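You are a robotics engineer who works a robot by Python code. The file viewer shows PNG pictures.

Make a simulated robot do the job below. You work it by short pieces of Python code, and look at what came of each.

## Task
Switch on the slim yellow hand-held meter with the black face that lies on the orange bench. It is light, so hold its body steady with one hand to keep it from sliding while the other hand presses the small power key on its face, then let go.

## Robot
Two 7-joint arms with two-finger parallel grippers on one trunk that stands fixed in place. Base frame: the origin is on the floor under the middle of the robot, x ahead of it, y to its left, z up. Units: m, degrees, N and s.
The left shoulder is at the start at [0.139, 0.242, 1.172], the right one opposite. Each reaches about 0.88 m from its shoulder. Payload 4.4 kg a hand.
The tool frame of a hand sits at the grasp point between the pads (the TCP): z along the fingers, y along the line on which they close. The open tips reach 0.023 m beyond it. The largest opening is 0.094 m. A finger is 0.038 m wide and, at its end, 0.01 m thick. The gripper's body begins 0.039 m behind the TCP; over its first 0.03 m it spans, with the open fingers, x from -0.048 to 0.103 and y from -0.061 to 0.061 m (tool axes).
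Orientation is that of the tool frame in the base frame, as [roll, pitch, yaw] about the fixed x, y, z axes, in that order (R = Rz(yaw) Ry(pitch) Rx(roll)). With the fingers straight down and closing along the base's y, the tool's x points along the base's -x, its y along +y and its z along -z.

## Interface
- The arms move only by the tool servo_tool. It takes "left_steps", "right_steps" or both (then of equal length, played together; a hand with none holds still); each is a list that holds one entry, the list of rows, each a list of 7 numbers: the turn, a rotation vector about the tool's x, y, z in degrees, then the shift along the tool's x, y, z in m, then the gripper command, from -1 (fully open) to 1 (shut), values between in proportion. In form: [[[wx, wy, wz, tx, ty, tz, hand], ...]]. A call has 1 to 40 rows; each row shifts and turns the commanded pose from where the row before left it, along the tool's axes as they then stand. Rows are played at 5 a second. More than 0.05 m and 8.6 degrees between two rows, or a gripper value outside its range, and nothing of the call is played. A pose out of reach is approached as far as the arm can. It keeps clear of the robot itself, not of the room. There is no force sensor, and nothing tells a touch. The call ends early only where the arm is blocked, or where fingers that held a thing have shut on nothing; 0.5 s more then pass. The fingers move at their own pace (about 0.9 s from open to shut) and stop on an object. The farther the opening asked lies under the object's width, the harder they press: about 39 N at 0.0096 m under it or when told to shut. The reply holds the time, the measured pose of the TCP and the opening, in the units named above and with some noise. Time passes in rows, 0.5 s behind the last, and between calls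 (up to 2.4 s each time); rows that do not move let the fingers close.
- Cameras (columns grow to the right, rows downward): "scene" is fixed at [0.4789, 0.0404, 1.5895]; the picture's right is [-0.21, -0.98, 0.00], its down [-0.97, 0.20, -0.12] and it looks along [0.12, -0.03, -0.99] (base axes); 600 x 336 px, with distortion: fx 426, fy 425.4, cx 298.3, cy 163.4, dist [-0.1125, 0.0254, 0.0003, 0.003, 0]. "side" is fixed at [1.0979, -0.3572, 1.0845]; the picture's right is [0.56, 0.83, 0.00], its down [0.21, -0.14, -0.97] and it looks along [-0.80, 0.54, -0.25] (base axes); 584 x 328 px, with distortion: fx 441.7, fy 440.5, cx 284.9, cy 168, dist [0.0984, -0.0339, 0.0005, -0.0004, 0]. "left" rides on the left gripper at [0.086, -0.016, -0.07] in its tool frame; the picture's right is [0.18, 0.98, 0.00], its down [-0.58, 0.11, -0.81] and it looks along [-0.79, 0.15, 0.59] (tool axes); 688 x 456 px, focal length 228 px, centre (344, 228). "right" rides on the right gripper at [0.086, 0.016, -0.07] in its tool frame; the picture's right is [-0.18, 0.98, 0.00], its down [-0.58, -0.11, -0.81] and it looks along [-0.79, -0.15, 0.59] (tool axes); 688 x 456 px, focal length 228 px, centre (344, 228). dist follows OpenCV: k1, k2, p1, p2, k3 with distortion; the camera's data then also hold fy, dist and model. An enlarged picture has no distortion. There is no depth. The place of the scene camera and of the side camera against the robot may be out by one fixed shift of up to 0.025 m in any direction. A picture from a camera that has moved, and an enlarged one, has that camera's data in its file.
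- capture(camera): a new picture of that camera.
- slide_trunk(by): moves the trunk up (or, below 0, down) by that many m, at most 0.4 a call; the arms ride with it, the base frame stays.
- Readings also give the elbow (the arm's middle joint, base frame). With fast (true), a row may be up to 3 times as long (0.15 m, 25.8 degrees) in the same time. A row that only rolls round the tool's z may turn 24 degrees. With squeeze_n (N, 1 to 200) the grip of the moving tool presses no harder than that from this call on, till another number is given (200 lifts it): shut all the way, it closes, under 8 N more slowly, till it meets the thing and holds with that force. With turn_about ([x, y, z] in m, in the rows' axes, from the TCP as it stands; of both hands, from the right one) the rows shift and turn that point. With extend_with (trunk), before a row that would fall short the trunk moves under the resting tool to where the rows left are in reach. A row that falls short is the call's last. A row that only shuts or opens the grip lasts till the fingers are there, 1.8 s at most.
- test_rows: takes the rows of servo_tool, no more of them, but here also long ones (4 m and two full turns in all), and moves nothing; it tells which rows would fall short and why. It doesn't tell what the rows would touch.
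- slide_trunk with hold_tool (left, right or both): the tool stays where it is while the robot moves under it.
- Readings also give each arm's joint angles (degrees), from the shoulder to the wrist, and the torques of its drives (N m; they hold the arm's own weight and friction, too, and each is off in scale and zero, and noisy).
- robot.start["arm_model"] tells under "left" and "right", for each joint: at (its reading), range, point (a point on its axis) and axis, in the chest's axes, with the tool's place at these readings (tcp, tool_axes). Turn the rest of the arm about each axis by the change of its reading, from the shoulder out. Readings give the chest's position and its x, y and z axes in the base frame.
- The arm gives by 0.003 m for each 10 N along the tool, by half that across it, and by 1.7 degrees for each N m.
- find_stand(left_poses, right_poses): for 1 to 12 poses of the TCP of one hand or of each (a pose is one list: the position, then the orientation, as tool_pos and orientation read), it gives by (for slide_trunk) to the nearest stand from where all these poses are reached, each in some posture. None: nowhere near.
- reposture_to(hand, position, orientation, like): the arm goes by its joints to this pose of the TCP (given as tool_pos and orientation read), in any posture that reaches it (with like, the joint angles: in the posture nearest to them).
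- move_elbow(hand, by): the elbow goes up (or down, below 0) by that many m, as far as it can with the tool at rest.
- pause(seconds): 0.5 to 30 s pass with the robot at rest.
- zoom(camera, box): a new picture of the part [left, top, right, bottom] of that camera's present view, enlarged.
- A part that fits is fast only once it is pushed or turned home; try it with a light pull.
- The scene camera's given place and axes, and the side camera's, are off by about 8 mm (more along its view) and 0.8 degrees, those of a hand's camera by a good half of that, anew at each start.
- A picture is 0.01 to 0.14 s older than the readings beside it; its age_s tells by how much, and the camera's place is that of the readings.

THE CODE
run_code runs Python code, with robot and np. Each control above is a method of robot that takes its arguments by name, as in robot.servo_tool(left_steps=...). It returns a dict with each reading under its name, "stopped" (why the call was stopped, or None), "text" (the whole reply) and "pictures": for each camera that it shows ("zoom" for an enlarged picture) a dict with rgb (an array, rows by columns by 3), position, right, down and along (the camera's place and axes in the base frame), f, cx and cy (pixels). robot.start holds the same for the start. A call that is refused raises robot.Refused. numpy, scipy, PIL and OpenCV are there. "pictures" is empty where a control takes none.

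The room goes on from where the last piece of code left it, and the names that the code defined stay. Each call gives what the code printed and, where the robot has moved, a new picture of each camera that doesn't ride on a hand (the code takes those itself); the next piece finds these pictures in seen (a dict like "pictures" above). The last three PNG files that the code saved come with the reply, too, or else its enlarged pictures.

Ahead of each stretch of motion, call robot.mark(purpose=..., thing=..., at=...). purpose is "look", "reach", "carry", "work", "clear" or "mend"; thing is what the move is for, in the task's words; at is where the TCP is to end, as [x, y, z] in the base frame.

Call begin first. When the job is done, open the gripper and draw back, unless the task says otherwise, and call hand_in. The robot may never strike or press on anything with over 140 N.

Request:
begin()

```text
The code runs in /workdir/runs/start0.
time_s: 0.0
left_tool_pos: [0.5823, 0.2564, 1.0033]
left_orientation: [-179.9, 0.0, -180.0]
left_finger_gap: 0.094
left_joint angles: [55.4, 55.3, -23.7, 114.6, 73.5, -115.0, 54.7]
left_joint torques: [12.6, 15.54, 7.25, 2.91, 0.04, -0.07, -0.08]
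left_elbow: [0.3746, 0.4992, 1.0284]
right_tool_pos: [0.603, -0.2036, 1.005]
right_orientation: [-180.0, 0.0, -180.0]
right_finger_gap: 0.0941
right_joint angles: [68.8, 57.9, -41.5, 110.9, -100.6, 104.8, -118.6]
right_joint torques: [21.12, 9.89, 9.57, 2.39, -0.13, 0.15, -0.18]
right_elbow: [0.4143, -0.4842, 1.0864]
trunk travel left (down, up): [-0.181, 0.207]
chest position: [0.0994, -0.0, 1.173]
chest axes: [[0.963, -0.0002, -0.2696], [0.0002, 1.0, 0.0], [0.2696, -0.0001, 0.963]]
at 0 s; pictures: scene, side
```

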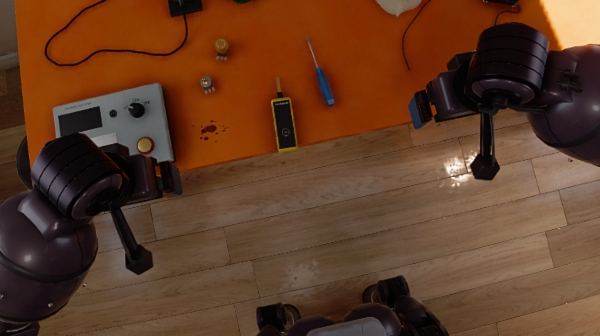

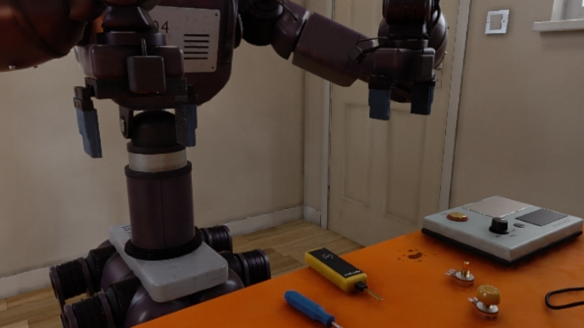

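```python
from PIL import Image
import json
print(robot.start.keys())
print(robot.start['text'])
print(json.dumps(robot.start['arm_model'], default=lambda o: o.tolist() if hasattr(o,'tolist') else str(o)))
z1=robot.zoom(camera='scene', box=[235,70,335,160])
z2=robot.zoom(camera='side', box=[290,235,400,310])
for z in (z1,z2):
    print(z['text']); p=z['pictures']['zoom']; print({k:(v if k!='rgb' else v.shape) for k,v in p.items()})
Image.fromarray(z1['pictures']['zoom']['rgb']).save('z1.png')
Image.fromarray(z2['pictures']['zoom']['rgb']).save('z2.png')
```

```text
dict_keys(['stopped', 'text', 'time_s', 'left_tool_pos', 'left_orientation', 'left_finger_gap', 'left_joint angles', 'left_joint torques', 'left_elbow', 'right_tool_pos', 'right_orientation', 'right_finger_gap', 'right_joint angles', 'right_joint torques', 'right_elbow', 'trunk travel left (down, up)', 'chest position', 'chest axes', 'pictures', 'arm_model'])
time_s: 0.0
left_tool_pos: [0.5823, 0.2564, 1.0033]
left_orientation: [-179.9, 0.0, -180.0]
left_finger_gap: 0.094
left_joint angles: [55.4, 55.3, -23.7, 114.6, 73.5, -115.0, 54.7]
left_joint torques: [12.6, 15.54, 7.25, 2.91, 0.04, -0.07, -0.08]
left_elbow: [0.3746, 0.4992, 1.0284]
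right_tool_pos: [0.603, -0.2036, 1.005]
right_orientation: [-180.0, 0.0, -180.0]
right_finger_gap: 0.0941
right_joint angles: [68.8, 57.9, -41.5, 110.9, -100.6, 104.8, -118.6]
right_joint torques: [21.12, 9.89, 9.57, 2.39, -0.13, 0.15, -0.18]
right_elbow: [0.4143, -0.4842, 1.0864]
trunk travel left (down, up): [-0.181, 0.207]
chest position: [0.0994, -0.0, 1.173]
chest axes: [[0.963, -0.0002, -0.2696], [0.0002, 1.0, 0.0], [0.2696, -0.0001, 0.963]]
{"left": {"at": [55.38, 55.33, -23.71, 114.57, 73.52, -115.04, 54.71], "range": [[-66.0, 170.0], [-23.0, 147.0], [-147.0, 147.0], [2.0, 144.0], [-164.0, 164.0], [-115.0, 115.0], [-172.0, 172.0]], "point": [[0.02, 0.1708, 0.0], [0.038, 0.242, 0.009], [0.1107, 0.3231, -0.0184], [0.3033, 0.497, -0.0669], [0.3746, 0.4297, -0.0067], [0.4662, 0.2559, 0.1222], [0.481, 0.2559, 0.0692]], "axis": [[0.0, -0.9553, -0.2955], [0.5681, -0.2432, 0.7862], [-0.6472, -0.7221, 0.2443], [0.237, -0.4952, -0.8358], [-0.3899, 0.7395, -0.5487], [-0.7861, -0.5776, -0.22], [-0.2696, 0.0, 0.963]], "slides": [false, false, false, false, false, false, false], "tcp": [0.5099, 0.2559, -0.0338], "tool_axes": [[-0.963, 0.0001, -0.2696], [0.0001, 1.0, 0.0], [0.2696, 0.0, -0.963]]}, "right": {"at": [68.8, 57.89, -41.47, 110.91, -100.6, 104.78, -118.57], "range": [[-66.0, 170.0], [-23.0, 147.0], [-147.0, 147.0], [2.0, 144.0], [-164.0, 164.0], [-115.0, 115.0], [-172.0, 172.0]], "point": [[0.02, -0.1708, 0.0], [0.0404, -0.2407, 0.0133], [0.1198, -0.3197, 0.0055], [0.3264, -0.4839, -0.0009], [0.3966, -0.4036, 0.0422], [0.4852, -0.2041, 0.1292], [0.5, -0.2041, 0.0762]], "axis": [[0.0, -0.9553, 0.2955], [-0.3616, -0.2755, -0.8907], [0.7069, -0.704, -0.0692], [-0.216, -0.3081, 0.9265], [0.3769, 0.8491, 0.3702], [-0.8456, 0.4785, -0.2367], [0.2695, -0.0001, -0.963]], "slides":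 [false, false, false, false, false, false, false], "tcp": [0.5288, -0.2041, -0.0268], "tool_axes": [[-0.963, 0.0004, -0.2695], [0.0004, 1.0, 0.0], [0.2695, -0.0001, -0.963]]}}
3.65 times; it has an f, cx and cy of its own
{'position': array([0.4789, 0.0404, 1.5895]), 'right': array([-0.2066, -0.9784,  0.    ]), 'down': array([-0.971 ,  0.205 , -0.1226]), 'along': array([ 0.12  , -0.0253, -0.9925]), 'f': 1553.2, 'cx': 349.3, 'cy': 344.1, 'age_s': 0.047, 'rgb': (332, 600, 3)}
4.40 times; it has an f, cx and cy of its own
{'position': array([ 1.0979, -0.3572,  1.0845]), 'right': array([0.5564, 0.8309, 0.    ]), 'down': array([ 0.2081, -0.1394, -0.9681]), 'along': array([-0.8044,  0.5386, -0.2505]), 'f': 1944.8, 'cx': 29.3, 'cy': -293.5, 'age_s': 0.06, 'rgb': (327, 584, 3)}
at 0 s; pictures: z1.png, z2.png
```

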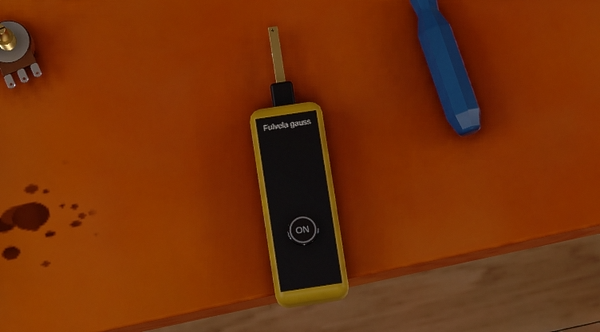

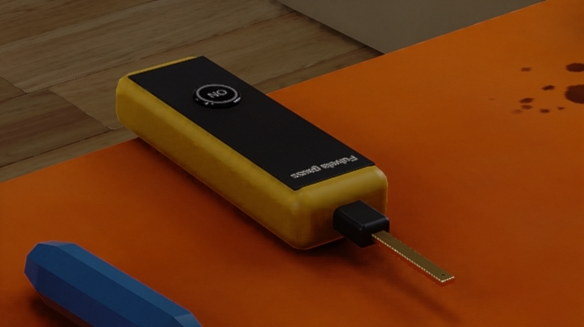

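```python
def save(p,name,scale=1):
    im=Image.fromarray(p['rgb'])
    if scale!=1: im=im.resize((int(im.width*scale),int(im.height*scale)),Image.LANCZOS)
    im.save(name)
def info(p): print({k:(v if k!='rgb' else v.shape) for k,v in p.items()})
L0=robot.capture(camera='left')['pictures']['left']
R0=robot.capture(camera='right')['pictures']['right']
info(L0);info(R0)
save(L0,'L0.png',1.5);save(R0,'R0.png',1.5)
S0=robot.capture(camera='scene')['pictures']['scene']; save(S0,'S0.png',2)
```

```text
{'position': array([0.4956, 0.24  , 1.0748]), 'right': array([-1.838e-01,  9.830e-01,  4.000e-04]), 'down': array([0.5819, 0.1086, 0.8061]), 'along': array([ 0.7922,  0.1483, -0.5919]), 'f': 228.1, 'cx': 344.0, 'cy': 228.0, 'age_s': 0.043, 'rgb': (456, 688, 3)}
{'position': array([ 0.5159, -0.1883,  1.0748]), 'right': array([ 1.845e-01,  9.828e-01, -9.000e-04]), 'down': array([ 0.5824, -0.1086,  0.8056]), 'along': array([ 0.7917, -0.1492, -0.5924]), 'f': 228.1, 'cx': 344.0, 'cy': 228.0, 'age_s': 0.024, 'rgb': (456, 688, 3)}
at 0 s; pictures: L0.png, R0.png, S0.png
```

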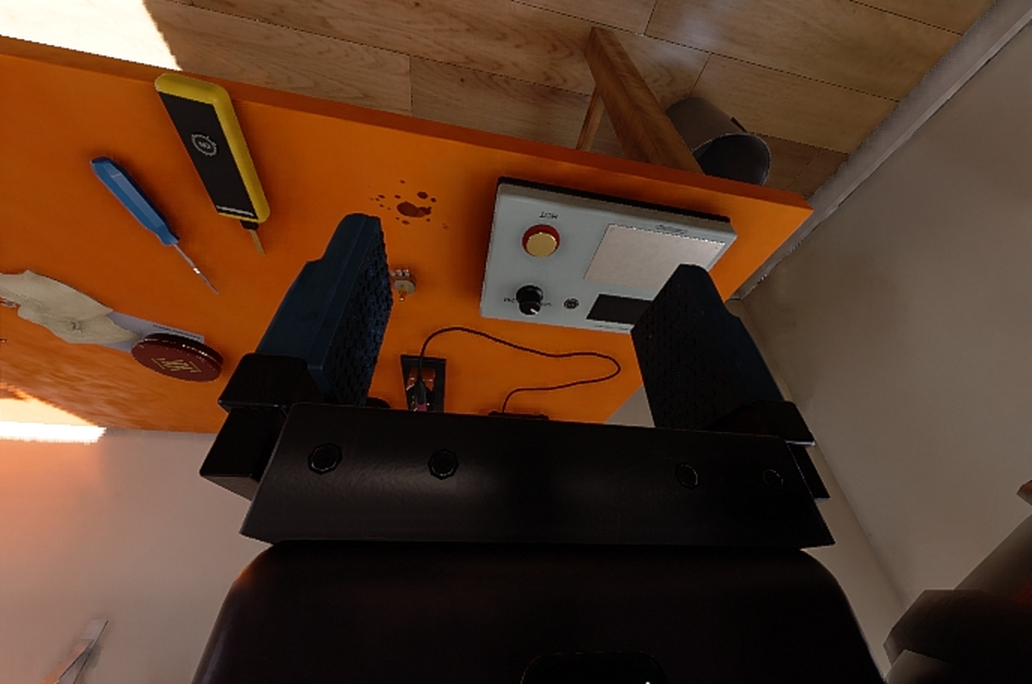

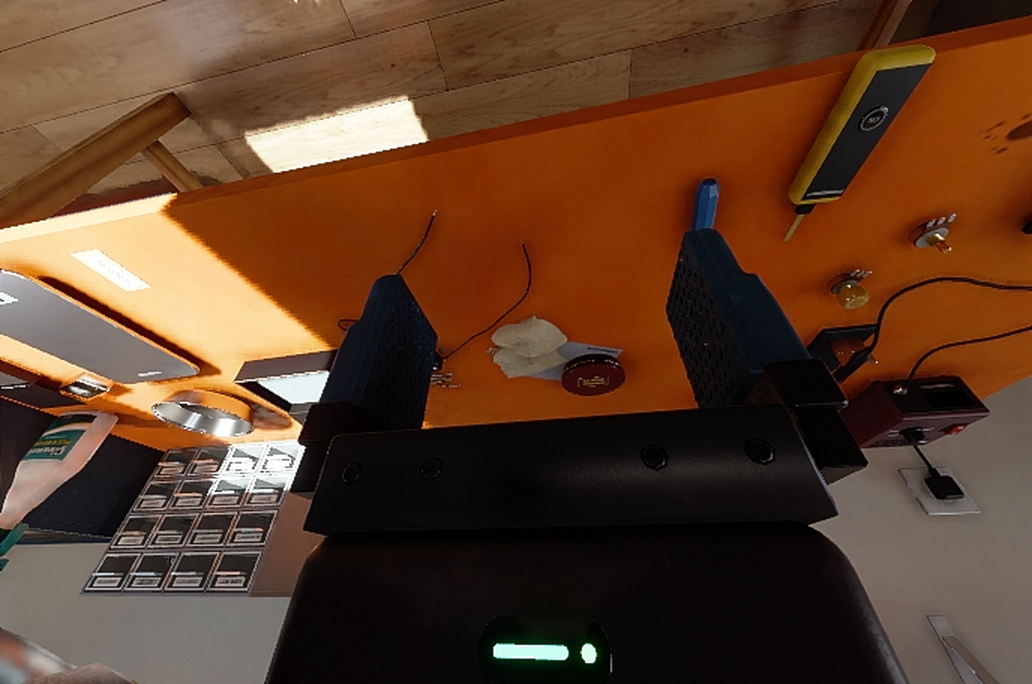

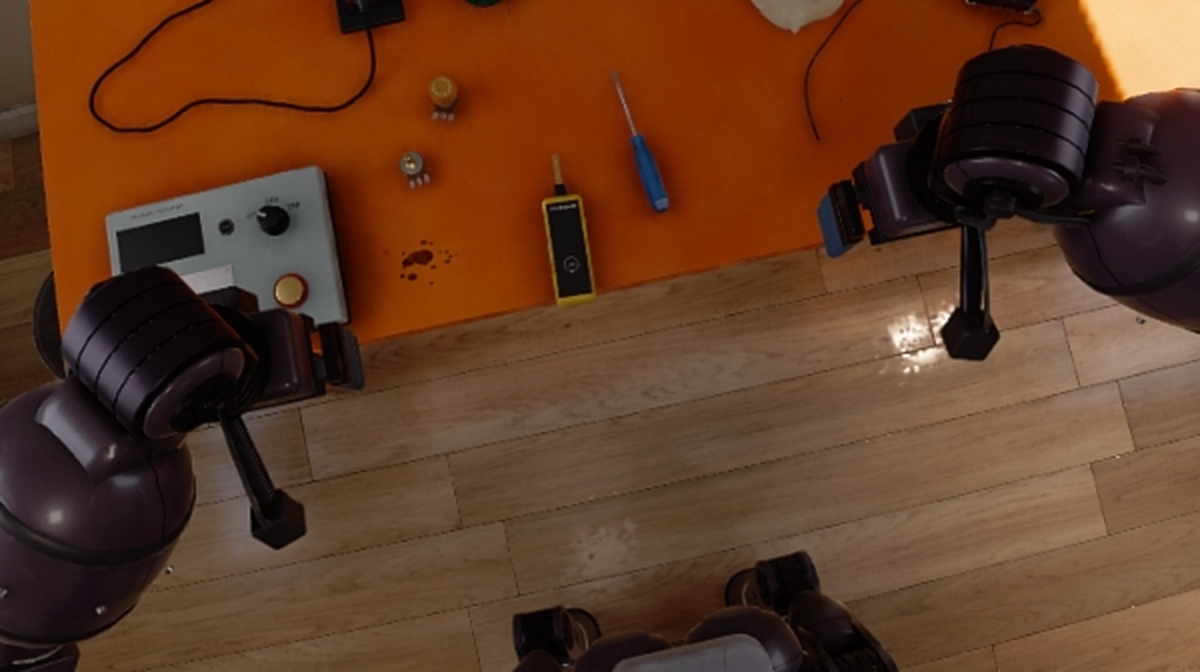

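```python
zL=robot.zoom(camera='left', box=[40,35,250,175])['pictures']['zoom']
zR=robot.zoom(camera='right', box=[465,20,675,165])['pictures']['zoom']
zS=robot.zoom(camera='scene', box=[235,72,335,160])['pictures']['zoom']
zD=z2['pictures']['zoom']
for p in (zL,zR,zS): info(p)
save(zL,'zL.png',2);save(zR,'zR.png',2);save(zS,'zS.png',2)
```

```text
{'position': array([0.4956, 0.24  , 1.0748]), 'right': array([-1.838e-01,  9.830e-01,  4.000e-04]), 'down': array([0.5819, 0.1086, 0.8061]), 'along': array([ 0.7922,  0.1483, -0.5919]), 'f': 742.9, 'cx': 992.2, 'cy': 628.6, 'age_s': 0.043, 'rgb': (456, 688, 3)}
{'position': array([ 0.5159, -0.1883,  1.0748]), 'right': array([ 1.845e-01,  9.828e-01, -9.000e-04]), 'down': array([ 0.5824, -0.1086,  0.8056]), 'along': array([ 0.7917, -0.1492, -0.5924]), 'f': 717.3, 'cx': -366.7, 'cy': 654.1, 'age_s': 0.024, 'rgb': (456, 688, 3)}
{'position': array([0.4789, 0.0404, 1.5895]), 'right': array([-0.2066, -0.9784,  0.    ]), 'down': array([-0.971 ,  0.205 , -0.1226]), 'along': array([ 0.12  , -0.0253, -0.9925]), 'f': 1589.8, 'cx': 350.5, 'cy': 344.3, 'age_s': 0.047, 'rgb': (332, 600, 3)}
at 0 s; pictures: zL.png, zR.png, zS.png
```

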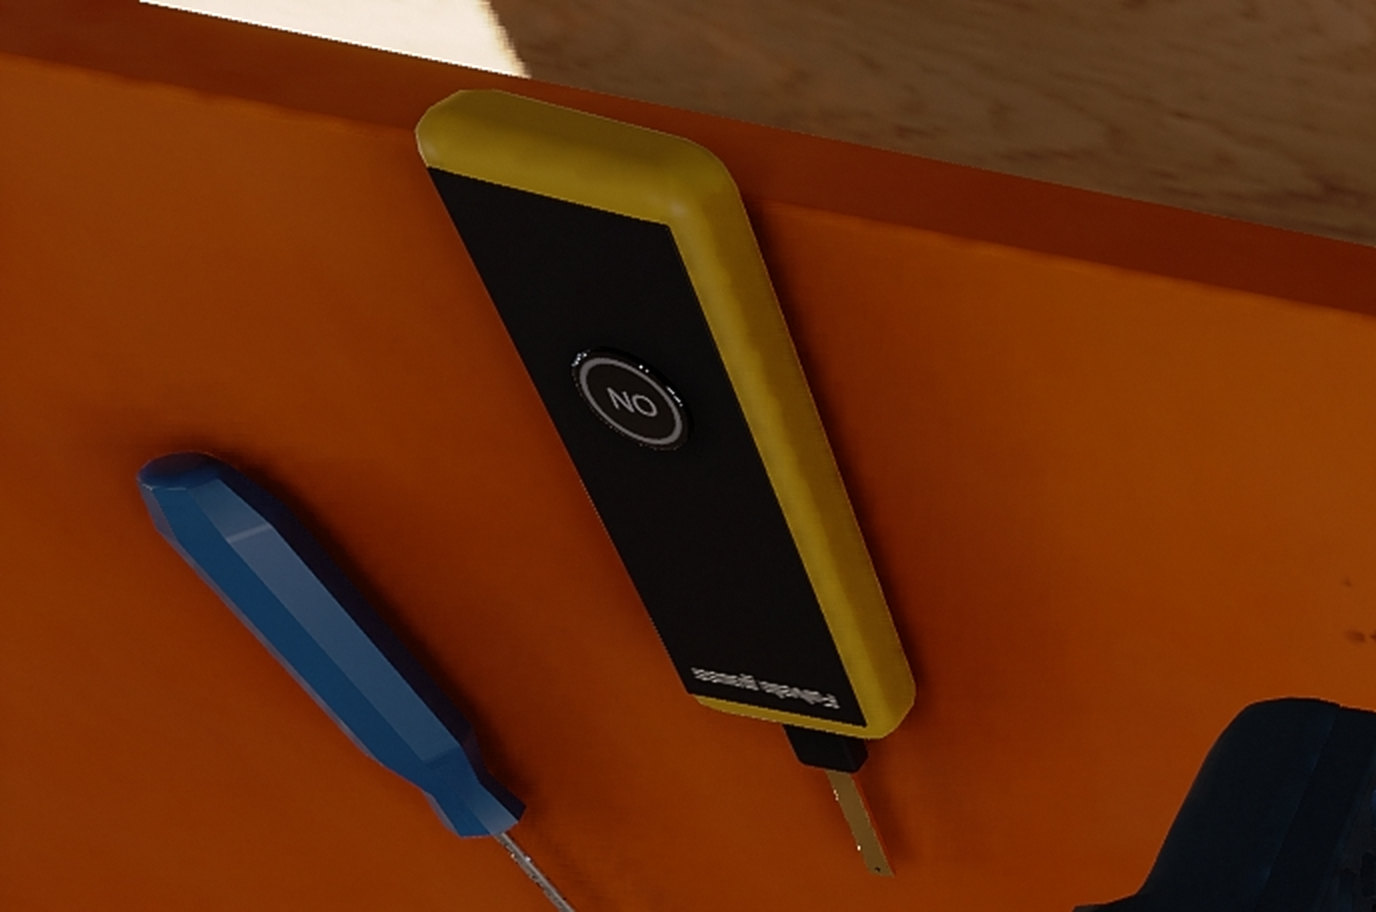

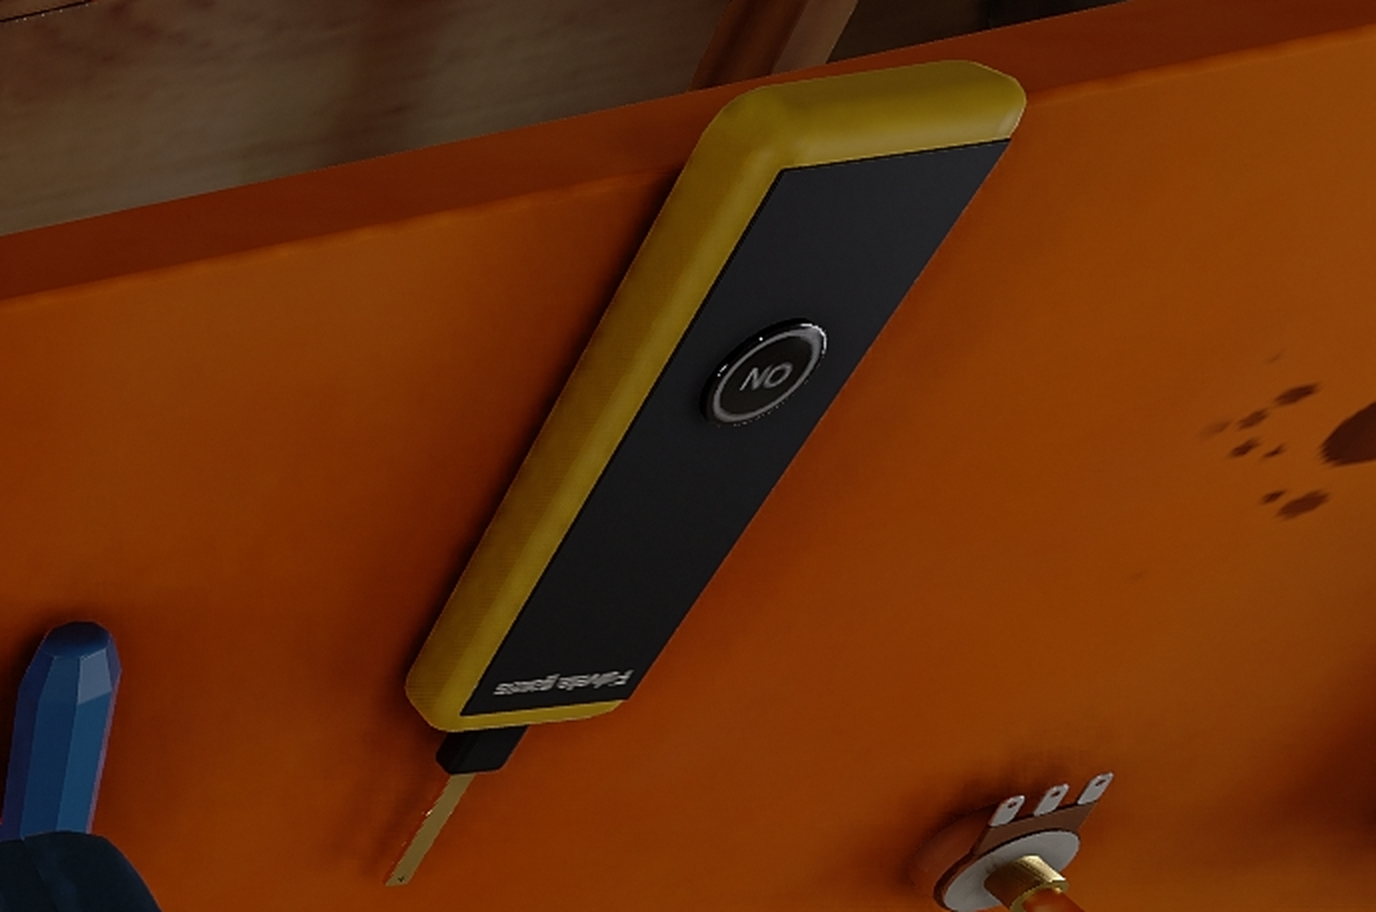

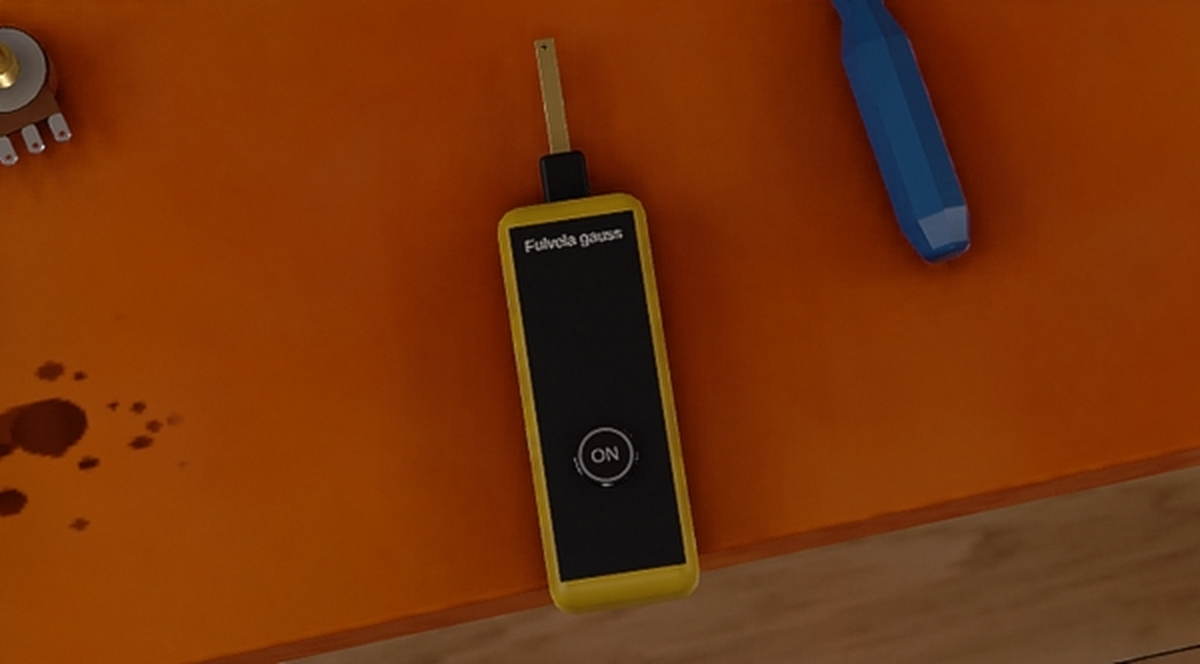

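```python
save(zD,'zD.png',2)
def ray(p,u,v,s=1):
    # (u,v) in picture scaled by s
    u=(u+0.5)/s-0.5; v=(v+0.5)/s-0.5
    d=np.array(p['along'])+np.array(p['right'])*(u-p['cx'])/p['f']+np.array(p['down'])*(v-p['cy'])/p['f']
    return np.array(p['position']),d/np.linalg.norm(d)
def tri(rs):
    A=np.zeros((3,3));b=np.zeros(3)
    for o,d in rs:
        M=np.eye(3)-np.outer(d,d);A+=M;b+=M@o
    x=np.linalg.solve(A,b)
    return x,[round(float(np.linalg.norm(np.cross(x-o,d)))*1000,1) for o,d in rs]
def proj(p,X,s=1):
    d=np.array(X)-p['position'];z=d@p['along']
    return np.array([(d@p['right']/z*p['f']+p['cx']+.5)*s-.5,(d@p['down']/z*p['f']+p['cy']+.5)*s-.5])
# near-left (robot's view, +y), near-right, far-left, far-right, key, probe dot
obs={'NL':dict(L=(668,226),R=(1011,138),S=(560,582),D=(404,111)),
     'NR':dict(L=(427,167),R=(779,170),S=(686,563),D=(255,151)),
     'FL':dict(L=(866,726),R=(627,700),S=(509,228),D=(751,329)),
     'FR':dict(L=(690,694),R=(461,715),S=(633,210),D=(591,379)),
     'key':dict(L=(631,401),R=(766,377),S=(605,455),D=(434,188)),
     'dot':dict(L=(877,869),R=(402,878),S=(544,47),D=(891,556))}
cams=dict(L=zL,R=zR,S=zS,D=zD)
np.set_printoptions(precision=4,suppress=True)
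for k,o in obs.items():
    print(k,'LR',*tri([ray(cams[c],*o[c],2) for c in 'LR']),'SD',*tri([ray(cams[c],*o[c],2) for c in 'SD']))
```

```text
NL LR [0.6278 0.0533 0.8067] [3.6, 3.6] SD [0.6076 0.0474 0.7941] [2.7, 2.7]
NR LR [0.6256 0.0215 0.8073] [3.6, 3.6] SD [0.606  0.0155 0.7942] [2.3, 2.3]
FL LR [0.7185 0.0472 0.8072] [2.6, 2.6] SD [0.7003 0.042  0.7941] [2.4, 2.4]
FR LR [0.7159 0.0161 0.8079] [2.3, 2.3] SD [0.6986 0.0101 0.7942] [2.1, 2.1]
key LR [0.6561 0.0355 0.8095] [3.3, 3.3] SD [0.637  0.0299 0.7959] [2.4, 2.4]
dot LR [0.7649 0.0287 0.7993] [2.0, 2.0] SD [0.7488 0.0236 0.7846] [2.2, 2.2]
at 0 s; pictures: zD.png
```

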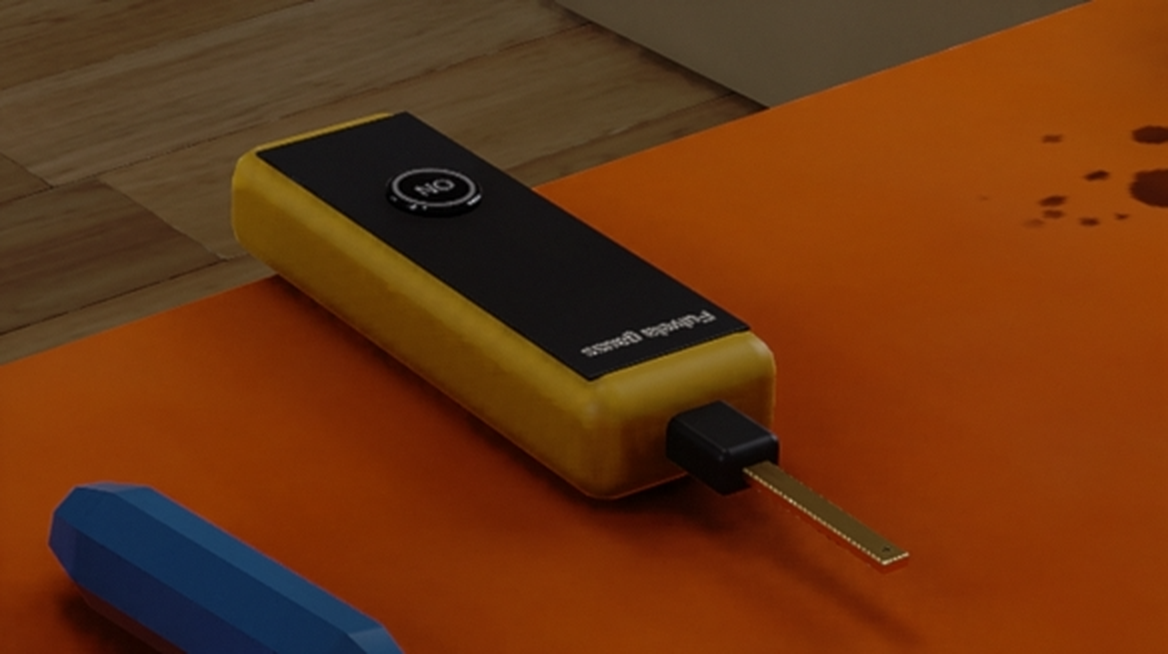

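```python
gR=robot.zoom(camera='side', box=[40,0,240,170])['pictures']['zoom']
gL=robot.zoom(camera='side', box=[340,10,470,130])['pictures']['zoom']
gR2=robot.zoom(camera='side', box=[65,85,205,165])['pictures']['zoom']
for p in (gR,gL,gR2): info(p)
save(gR,'gR.png',2);save(gL,'gL.png',2);save(gR2,'gR2.png',2)
```

```text
{'position': array([ 1.0979, -0.3572,  1.0845]), 'right': array([0.5564, 0.8309, 0.    ]), 'down': array([ 0.2081, -0.1394, -0.9681]), 'along': array([-0.8044,  0.5386, -0.2505]), 'f': 859.6, 'cx': 567.1, 'cy': 323.3, 'age_s': 0.06, 'rgb': (327, 584, 3)}
{'position': array([ 1.0979, -0.3572,  1.0845]), 'right': array([0.5564, 0.8309, 0.    ]), 'down': array([ 0.2081, -0.1394, -0.9681]), 'along': array([-0.8044,  0.5386, -0.2505]), 'f': 1215.7, 'cx': -33.7, 'cy': 430.5, 'age_s': 0.06, 'rgb': (327, 584, 3)}
{'position': array([ 1.0979, -0.3572,  1.0845]), 'right': array([0.5564, 0.8309, 0.    ]), 'down': array([ 0.2081, -0.1394, -0.9681]), 'along': array([-0.8044,  0.5386, -0.2505]), 'f': 1814.7, 'cx': 896.8, 'cy': 339.6, 'age_s': 0.06, 'rgb': (327, 584, 3)}
at 0 s; pictures: gR.png, gL.png, gR2.png
```

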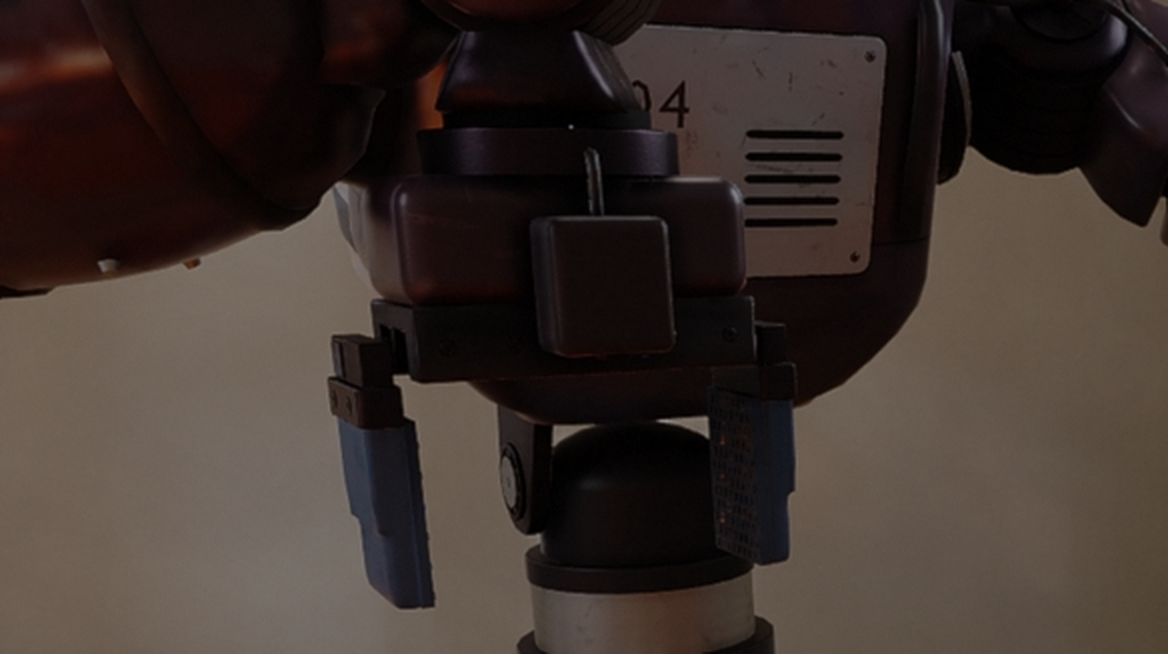

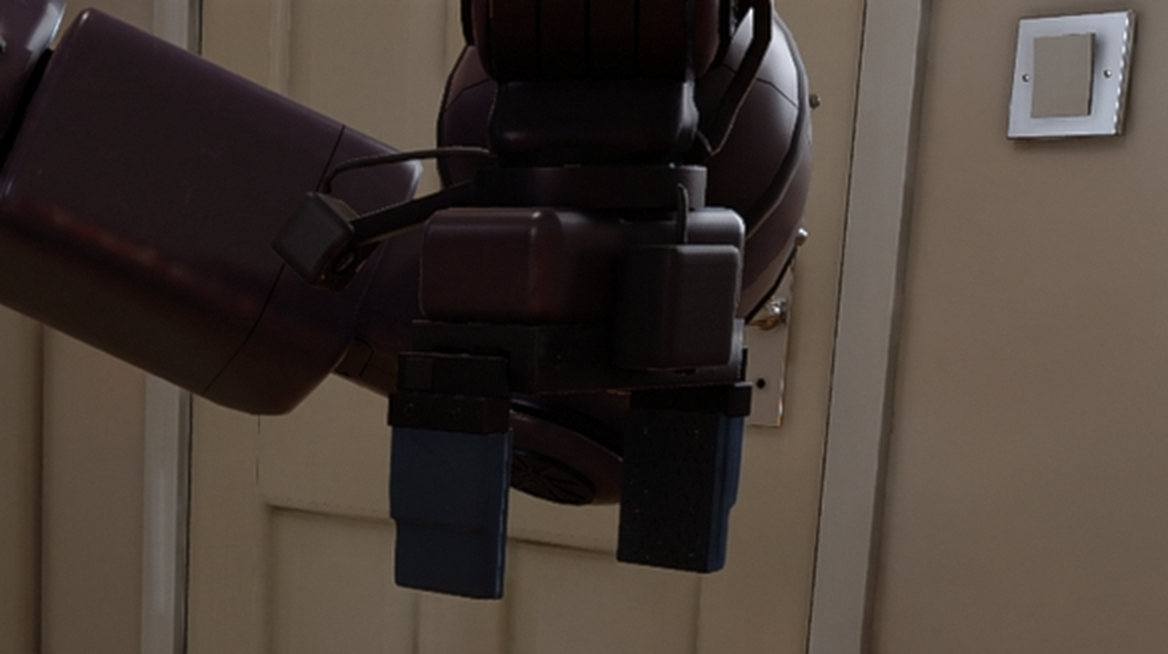

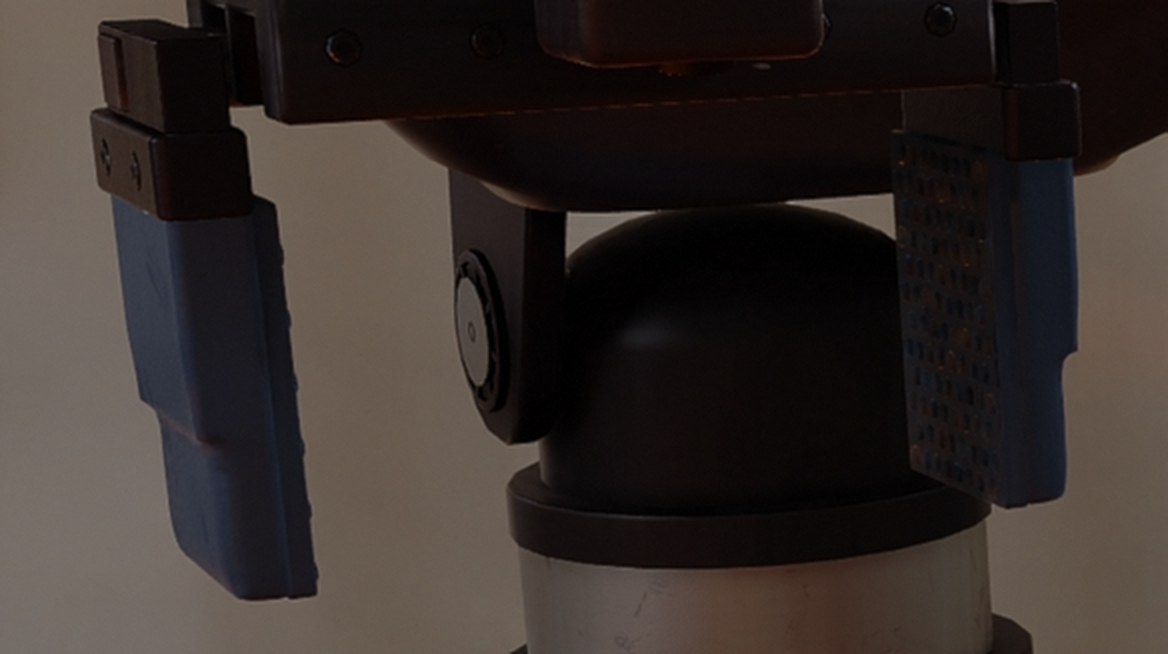

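```python
from scipy.spatial.transform import Rotation as Rot
from PIL import ImageDraw
def Rm(rpy): return Rot.from_euler('xyz',rpy,degrees=True).as_matrix()
def pose(r,h): return np.array(r[h+'_tool_pos']),Rm(r[h+'_orientation'])
def bright(p,s=2,g=0.55):
    a=(255*(p['rgb']/255.)**g).astype(np.uint8)
    im=Image.fromarray(a); return im.resize((int(im.width*s),int(im.height*s)),Image.LANCZOS)
def fingers(gap):
    E=[]
    for sg in (-1,1):
        c=[(x,sg*y,z) for x in (-.019,.019) for y in (gap/2,gap/2+.01) for z in (-.022,.023)]
        for i in range(8):
            for b in (1,2,4):
                if not i&b: E.append((np.array(c[i]),np.array(c[i|b])))
    return E
def overlay(im,p,P,R,gap,s=2,col=(0,255,0)):
    d=ImageDraw.Draw(im)
    for a,b in fingers(gap):
        d.line([tuple(proj(p,P+R@a,s)),tuple(proj(p,P+R@b,s))],fill=col)
    return im
st=robot.start
fL=robot.zoom(camera='left', box=[150,110,560,380])['pictures']['zoom']
fR=robot.zoom(camera='right', box=[180,110,590,380])['pictures']['zoom']
overlay(bright(fL),fL,*pose(st,'left'),.094).save('a.png')
overlay(bright(fR),fR,*pose(st,'right'),.094).save('b.png')
i1=overlay(bright(gL),gL,*pose(st,'left'),.094);i2=overlay(bright(gR2),gR2,*pose(st,'right'),.094)
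im=Image.new('RGB',(i1.width,i1.height*2));im.paste(i1,(0,0));im.paste(i2,(0,i1.height));im.save('c.png')
```

```text
at 0 s; pictures: a.png, b.png, c.png
```

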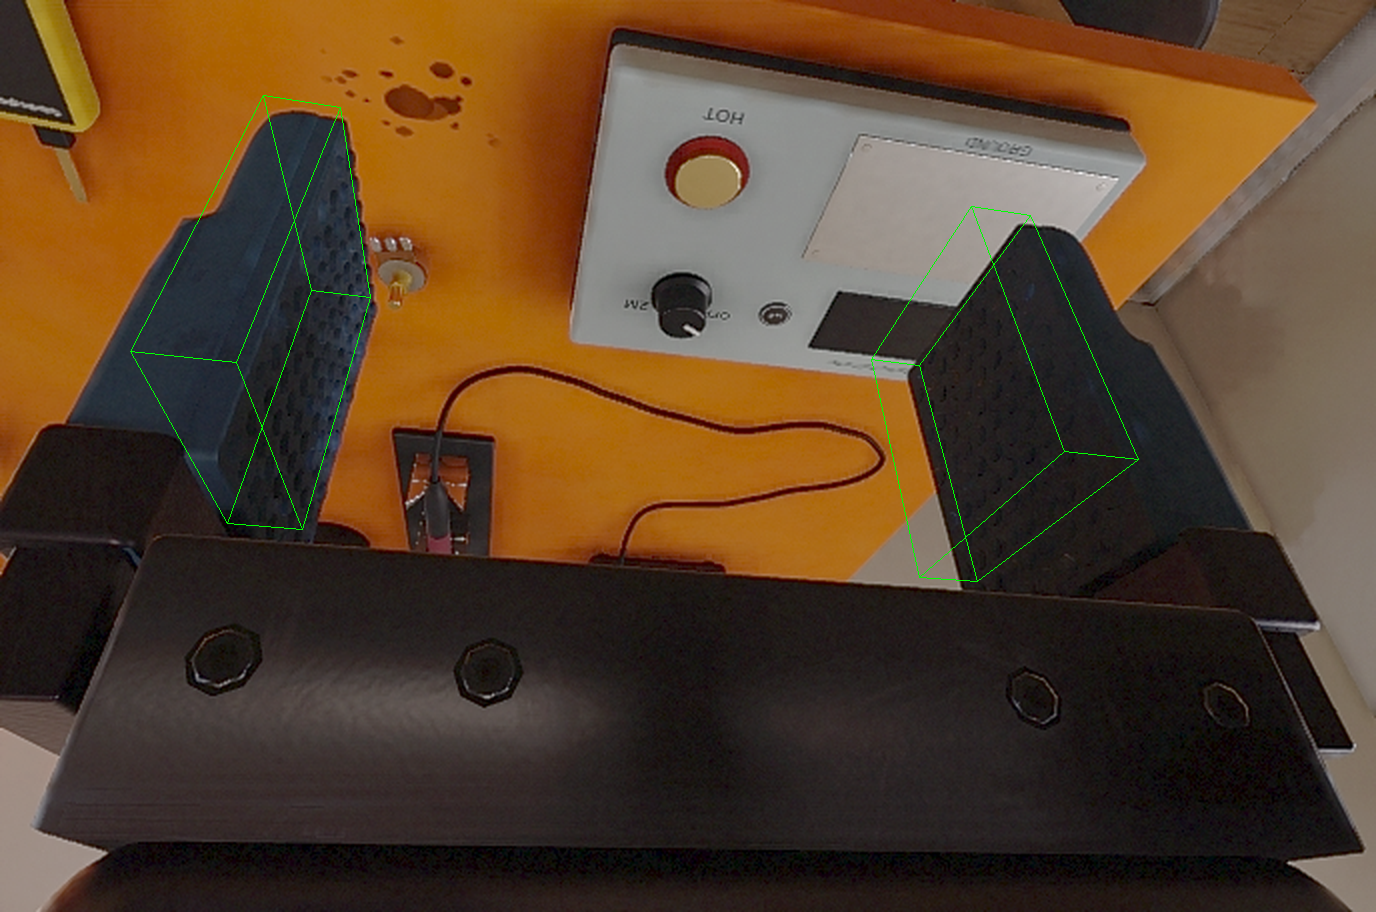

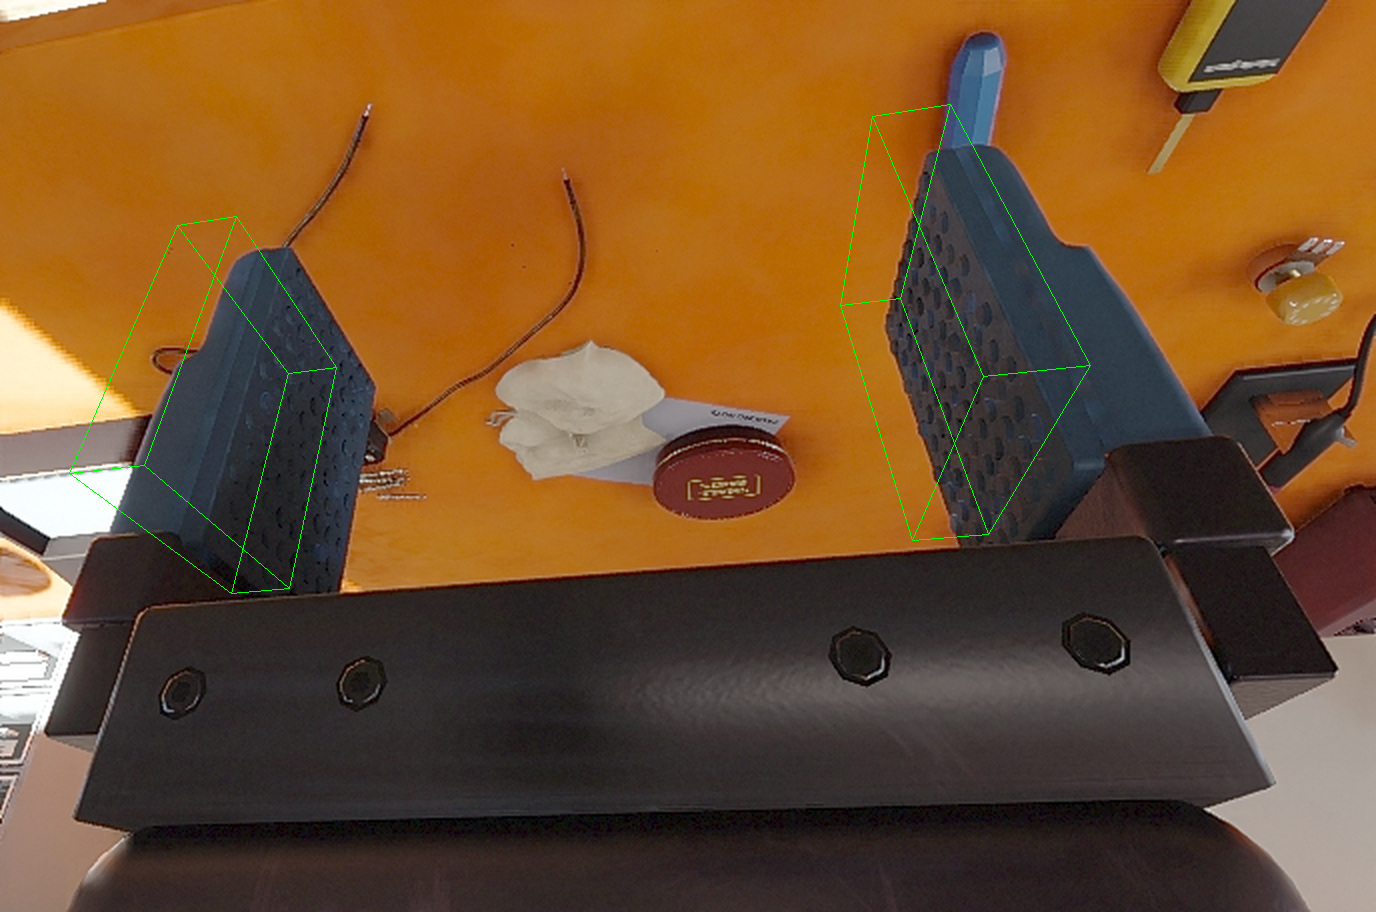

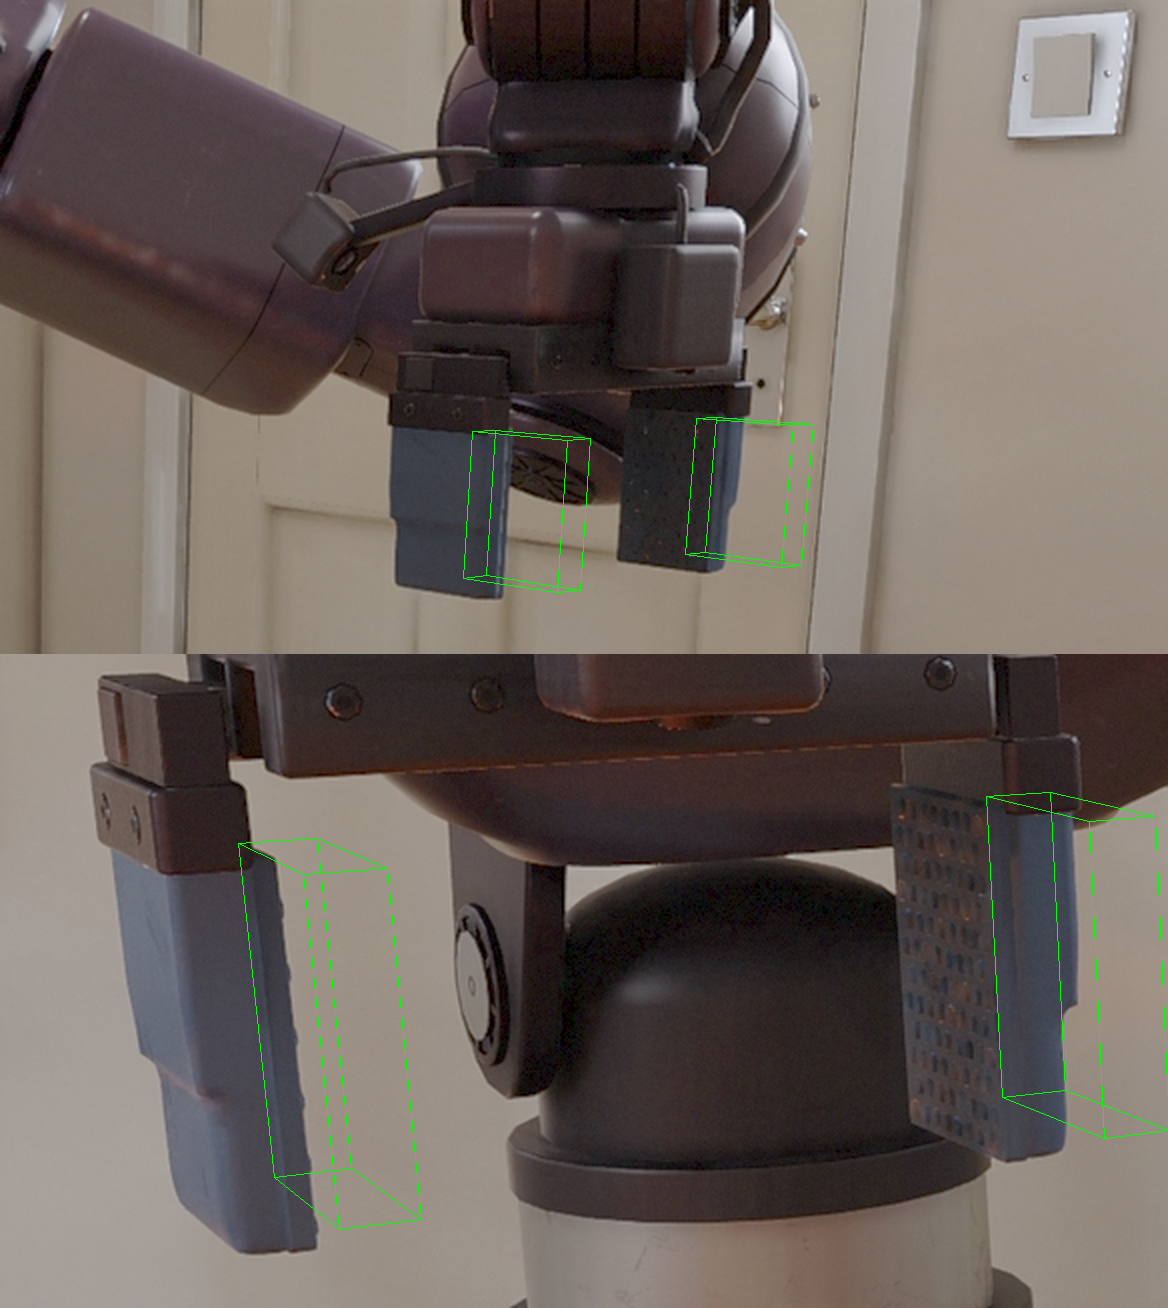

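```python
from scipy.optimize import least_squares
# observation: (camname, pic, (u,v), scale, point spec, sigma px in scaled pic)
OBS=[]
for k,o in obs.items():
    for c in 'LRSD': OBS.append((c,cams[c],o[c],2,('w',k),2.0))
PL,RL=pose(st,'left');PR,RR=pose(st,'right')
def T(P,R,v): return ('t',P,R,v)
g=.047
OBS+=[('L',fL,(346,117),2,T(PL,RL,(.019,-g,.023)),6),('L',fL,(376,306),2,T(PL,RL,(-.019,-g,.023)),6),
      ('L',fL,(1019,222),2,T(PL,RL,(.019,g,.023)),6),('L',fL,(908,375),2,T(PL,RL,(-.019,g,.023)),6),
      ('R',fR,(291,246),2,T(PR,RR,(.019,-g,.023)),6),('R',fR,(377,386),2,T(PR,RR,(-.019,-g,.023)),6),
      ('R',fR,(926,150),2,T(PR,RR,(.019,g,.023)),6),('R',fR,(886,325),2,T(PR,RR,(-.019,g,.023)),6),
      ('D',gL,(502,599),2,T(PL,RL,(-.019,-g,.023)),3),('D',gL,(617,560),2,T(PL,RL,(.019,g,.023)),3),
      ('D',gR2,(318,595),2,T(PR,RR,(-.019,-g,.023)),5),('D',gR2,(911,470),2,T(PR,RR,(.019,g,.023)),5),('D',gR2,(1003,509),2,T(PR,RR,(-.019,g,.023)),5)]
def B(P,R,sx,i): return ('b',P,R,sx,i)
for i,uv in zip((-2,-1,1,2),[(224,659),(488,672),(1034,698),(1227,706)]): OBS.append(('L',fL,uv,2,B(PL,RL,1,i),3))
for i,uv in zip((-2,-1,1,2),[(182,692),(361,684),(860,656),(1096,643)]): OBS.append(('R',fR,uv,2,B(PR,RR,1,i),3))
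for i,uv in zip((-2,-1,2),[(343,48),(486,40),(940,19)]): OBS.append(('D',gR2,uv,2,B(PR,RR,-1,i),3))
# stains on the bench top
OBS+=[('L',fL,(403,131),2,('w','s1'),2),('R',zR,(1297,394),2,('w','s1'),3),('S',zS,(50,371),2,('w','s1'),2),
      ('L',fL,(348,73),2,('w','s2'),2),('R',zR,(1244,448),2,('w','s2x'),3),('S',zS,(142,442),2,('w','s2'),2),('D',zD,(1052,201),2,('w','s2'),2)]
OBS=[o for o in OBS if not(o[0]=='R' and o[4][0]=='w' and o[4][1] in('s1','s2x'))]
def corr(p,c):
    A=np.array([p['right'],p['down'],p['along']]).T
    U,_,Vt=np.linalg.svd(A);A=U@Vt
    A2=A@Rot.from_rotvec(c[3:6]).as_matrix()
    q=dict(p);q['position']=np.array(p['position'])+A@c[:3]+(c[6:9] if len(c)>6 else 0)
    q['right'],q['down'],q['along']=A2.T
    return q
def BA(OBS,verbose=True):
    names=sorted({o[4][1] for o in OBS if o[4][0]=='w'})
    X0=[tri([ray(o[1],*o[2],o[3]) for o in OBS if o[4][0]=='w' and o[4][1]==n])[0] for n in names]
    x0=np.r_[np.zeros(27),[.02,.02,.04,-.05],np.ravel(X0)]
    def unpack(x):
        C=dict(L=x[0:6],R=x[6:12],S=np.r_[x[12:18],x[24:27]],D=np.r_[x[18:24],x[24:27]])
        return C,x[27:31],dict(zip(names,x[31:].reshape(-1,3)))
    def res(x):
        C,b,W=unpack(x);r=[]
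        for c,p,uv,s,sp,sig in OBS:
            if sp[0]=='w':X=W[sp[1]]
            elif sp[0]=='t':X=sp[1]+sp[2]@np.array(sp[3])
            else:X=sp[1]+sp[2]@np.array([sp[3]*b[0],np.sign(sp[4])*b[abs(sp[4])],b[3]])
            r+=list((proj(corr(p,C[c]),X,s)-uv)/sig)
        for i,(sp_,sr) in enumerate([(.004,.4),(.004,.4),(.007,.7),(.007,.7)]):
            r+=list(x[6*i:6*i+3]/(sp_*np.array([1,1,1.5])))+list(x[6*i+3:6*i+6]/np.radians(sr))
        r+=list(x[24:27]/.014)
        return np.array(r)
    s=least_squares(res,x0,x_scale=.01,loss='soft_l1',f_scale=2)
    C,b,W=unpack(s.x)
    sd=np.sqrt(np.diag(np.linalg.inv(s.jac.T@s.jac)))[31:].reshape(-1,3)
    if verbose:
        for c in C: print(c,C[c][:3],np.degrees(C[c][3:6]),C[c][6:])
        print('bolt',b,'cost',s.cost)
        for n,e in zip(names,sd): print(n,W[n],e)
        rr=res(s.x)[:2*len(OBS)].reshape(-1,2)
        for o,e in zip(OBS,rr):
            if np.linalg.norm(e)>1.8: print('  out',o[0],o[2],e*o[5])
    return C,W
C,W=BA(OBS)
```

```text
L [-0.0047 -0.0035  0.0066] [-0.0794  0.2699  0.0709] []
R [-0.0077 -0.0034 -0.0022] [ 0.1151 -0.0905 -0.0306] []
S [-0.0014 -0.0022  0.0092] [0.3563 0.1116 0.1317] [0.0128 0.0044 0.0035]
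D [ 0.0002 -0.0044 -0.0021] [-0.3391  0.6176  0.202 ] [0.0128 0.0044 0.0035]
bolt [ 0.026   0.0215  0.0392 -0.048 ] cost 16.619238678999466
FL [0.72   0.0459 0.7999] [0.0011 0.0007 0.0009]
FR [0.718  0.0146 0.8001] [0.0011 0.0007 0.0009]
NL [0.6283 0.0519 0.7999] [0.001  0.0007 0.0007]
NR [0.6265 0.0201 0.7999] [0.0009 0.0006 0.0007]
dot [0.768  0.0273 0.7908] [0.0012 0.0007 0.001 ]
key [0.6572 0.0342 0.802 ] [0.001  0.0006 0.0007]
s1 [0.713  0.1694 0.7807] [0.0015 0.0009 0.0024]
s2 [0.6899 0.1497 0.7804] [0.001  0.0008 0.0009]
at 0 s; pictures: none, as the robot has not moved
```

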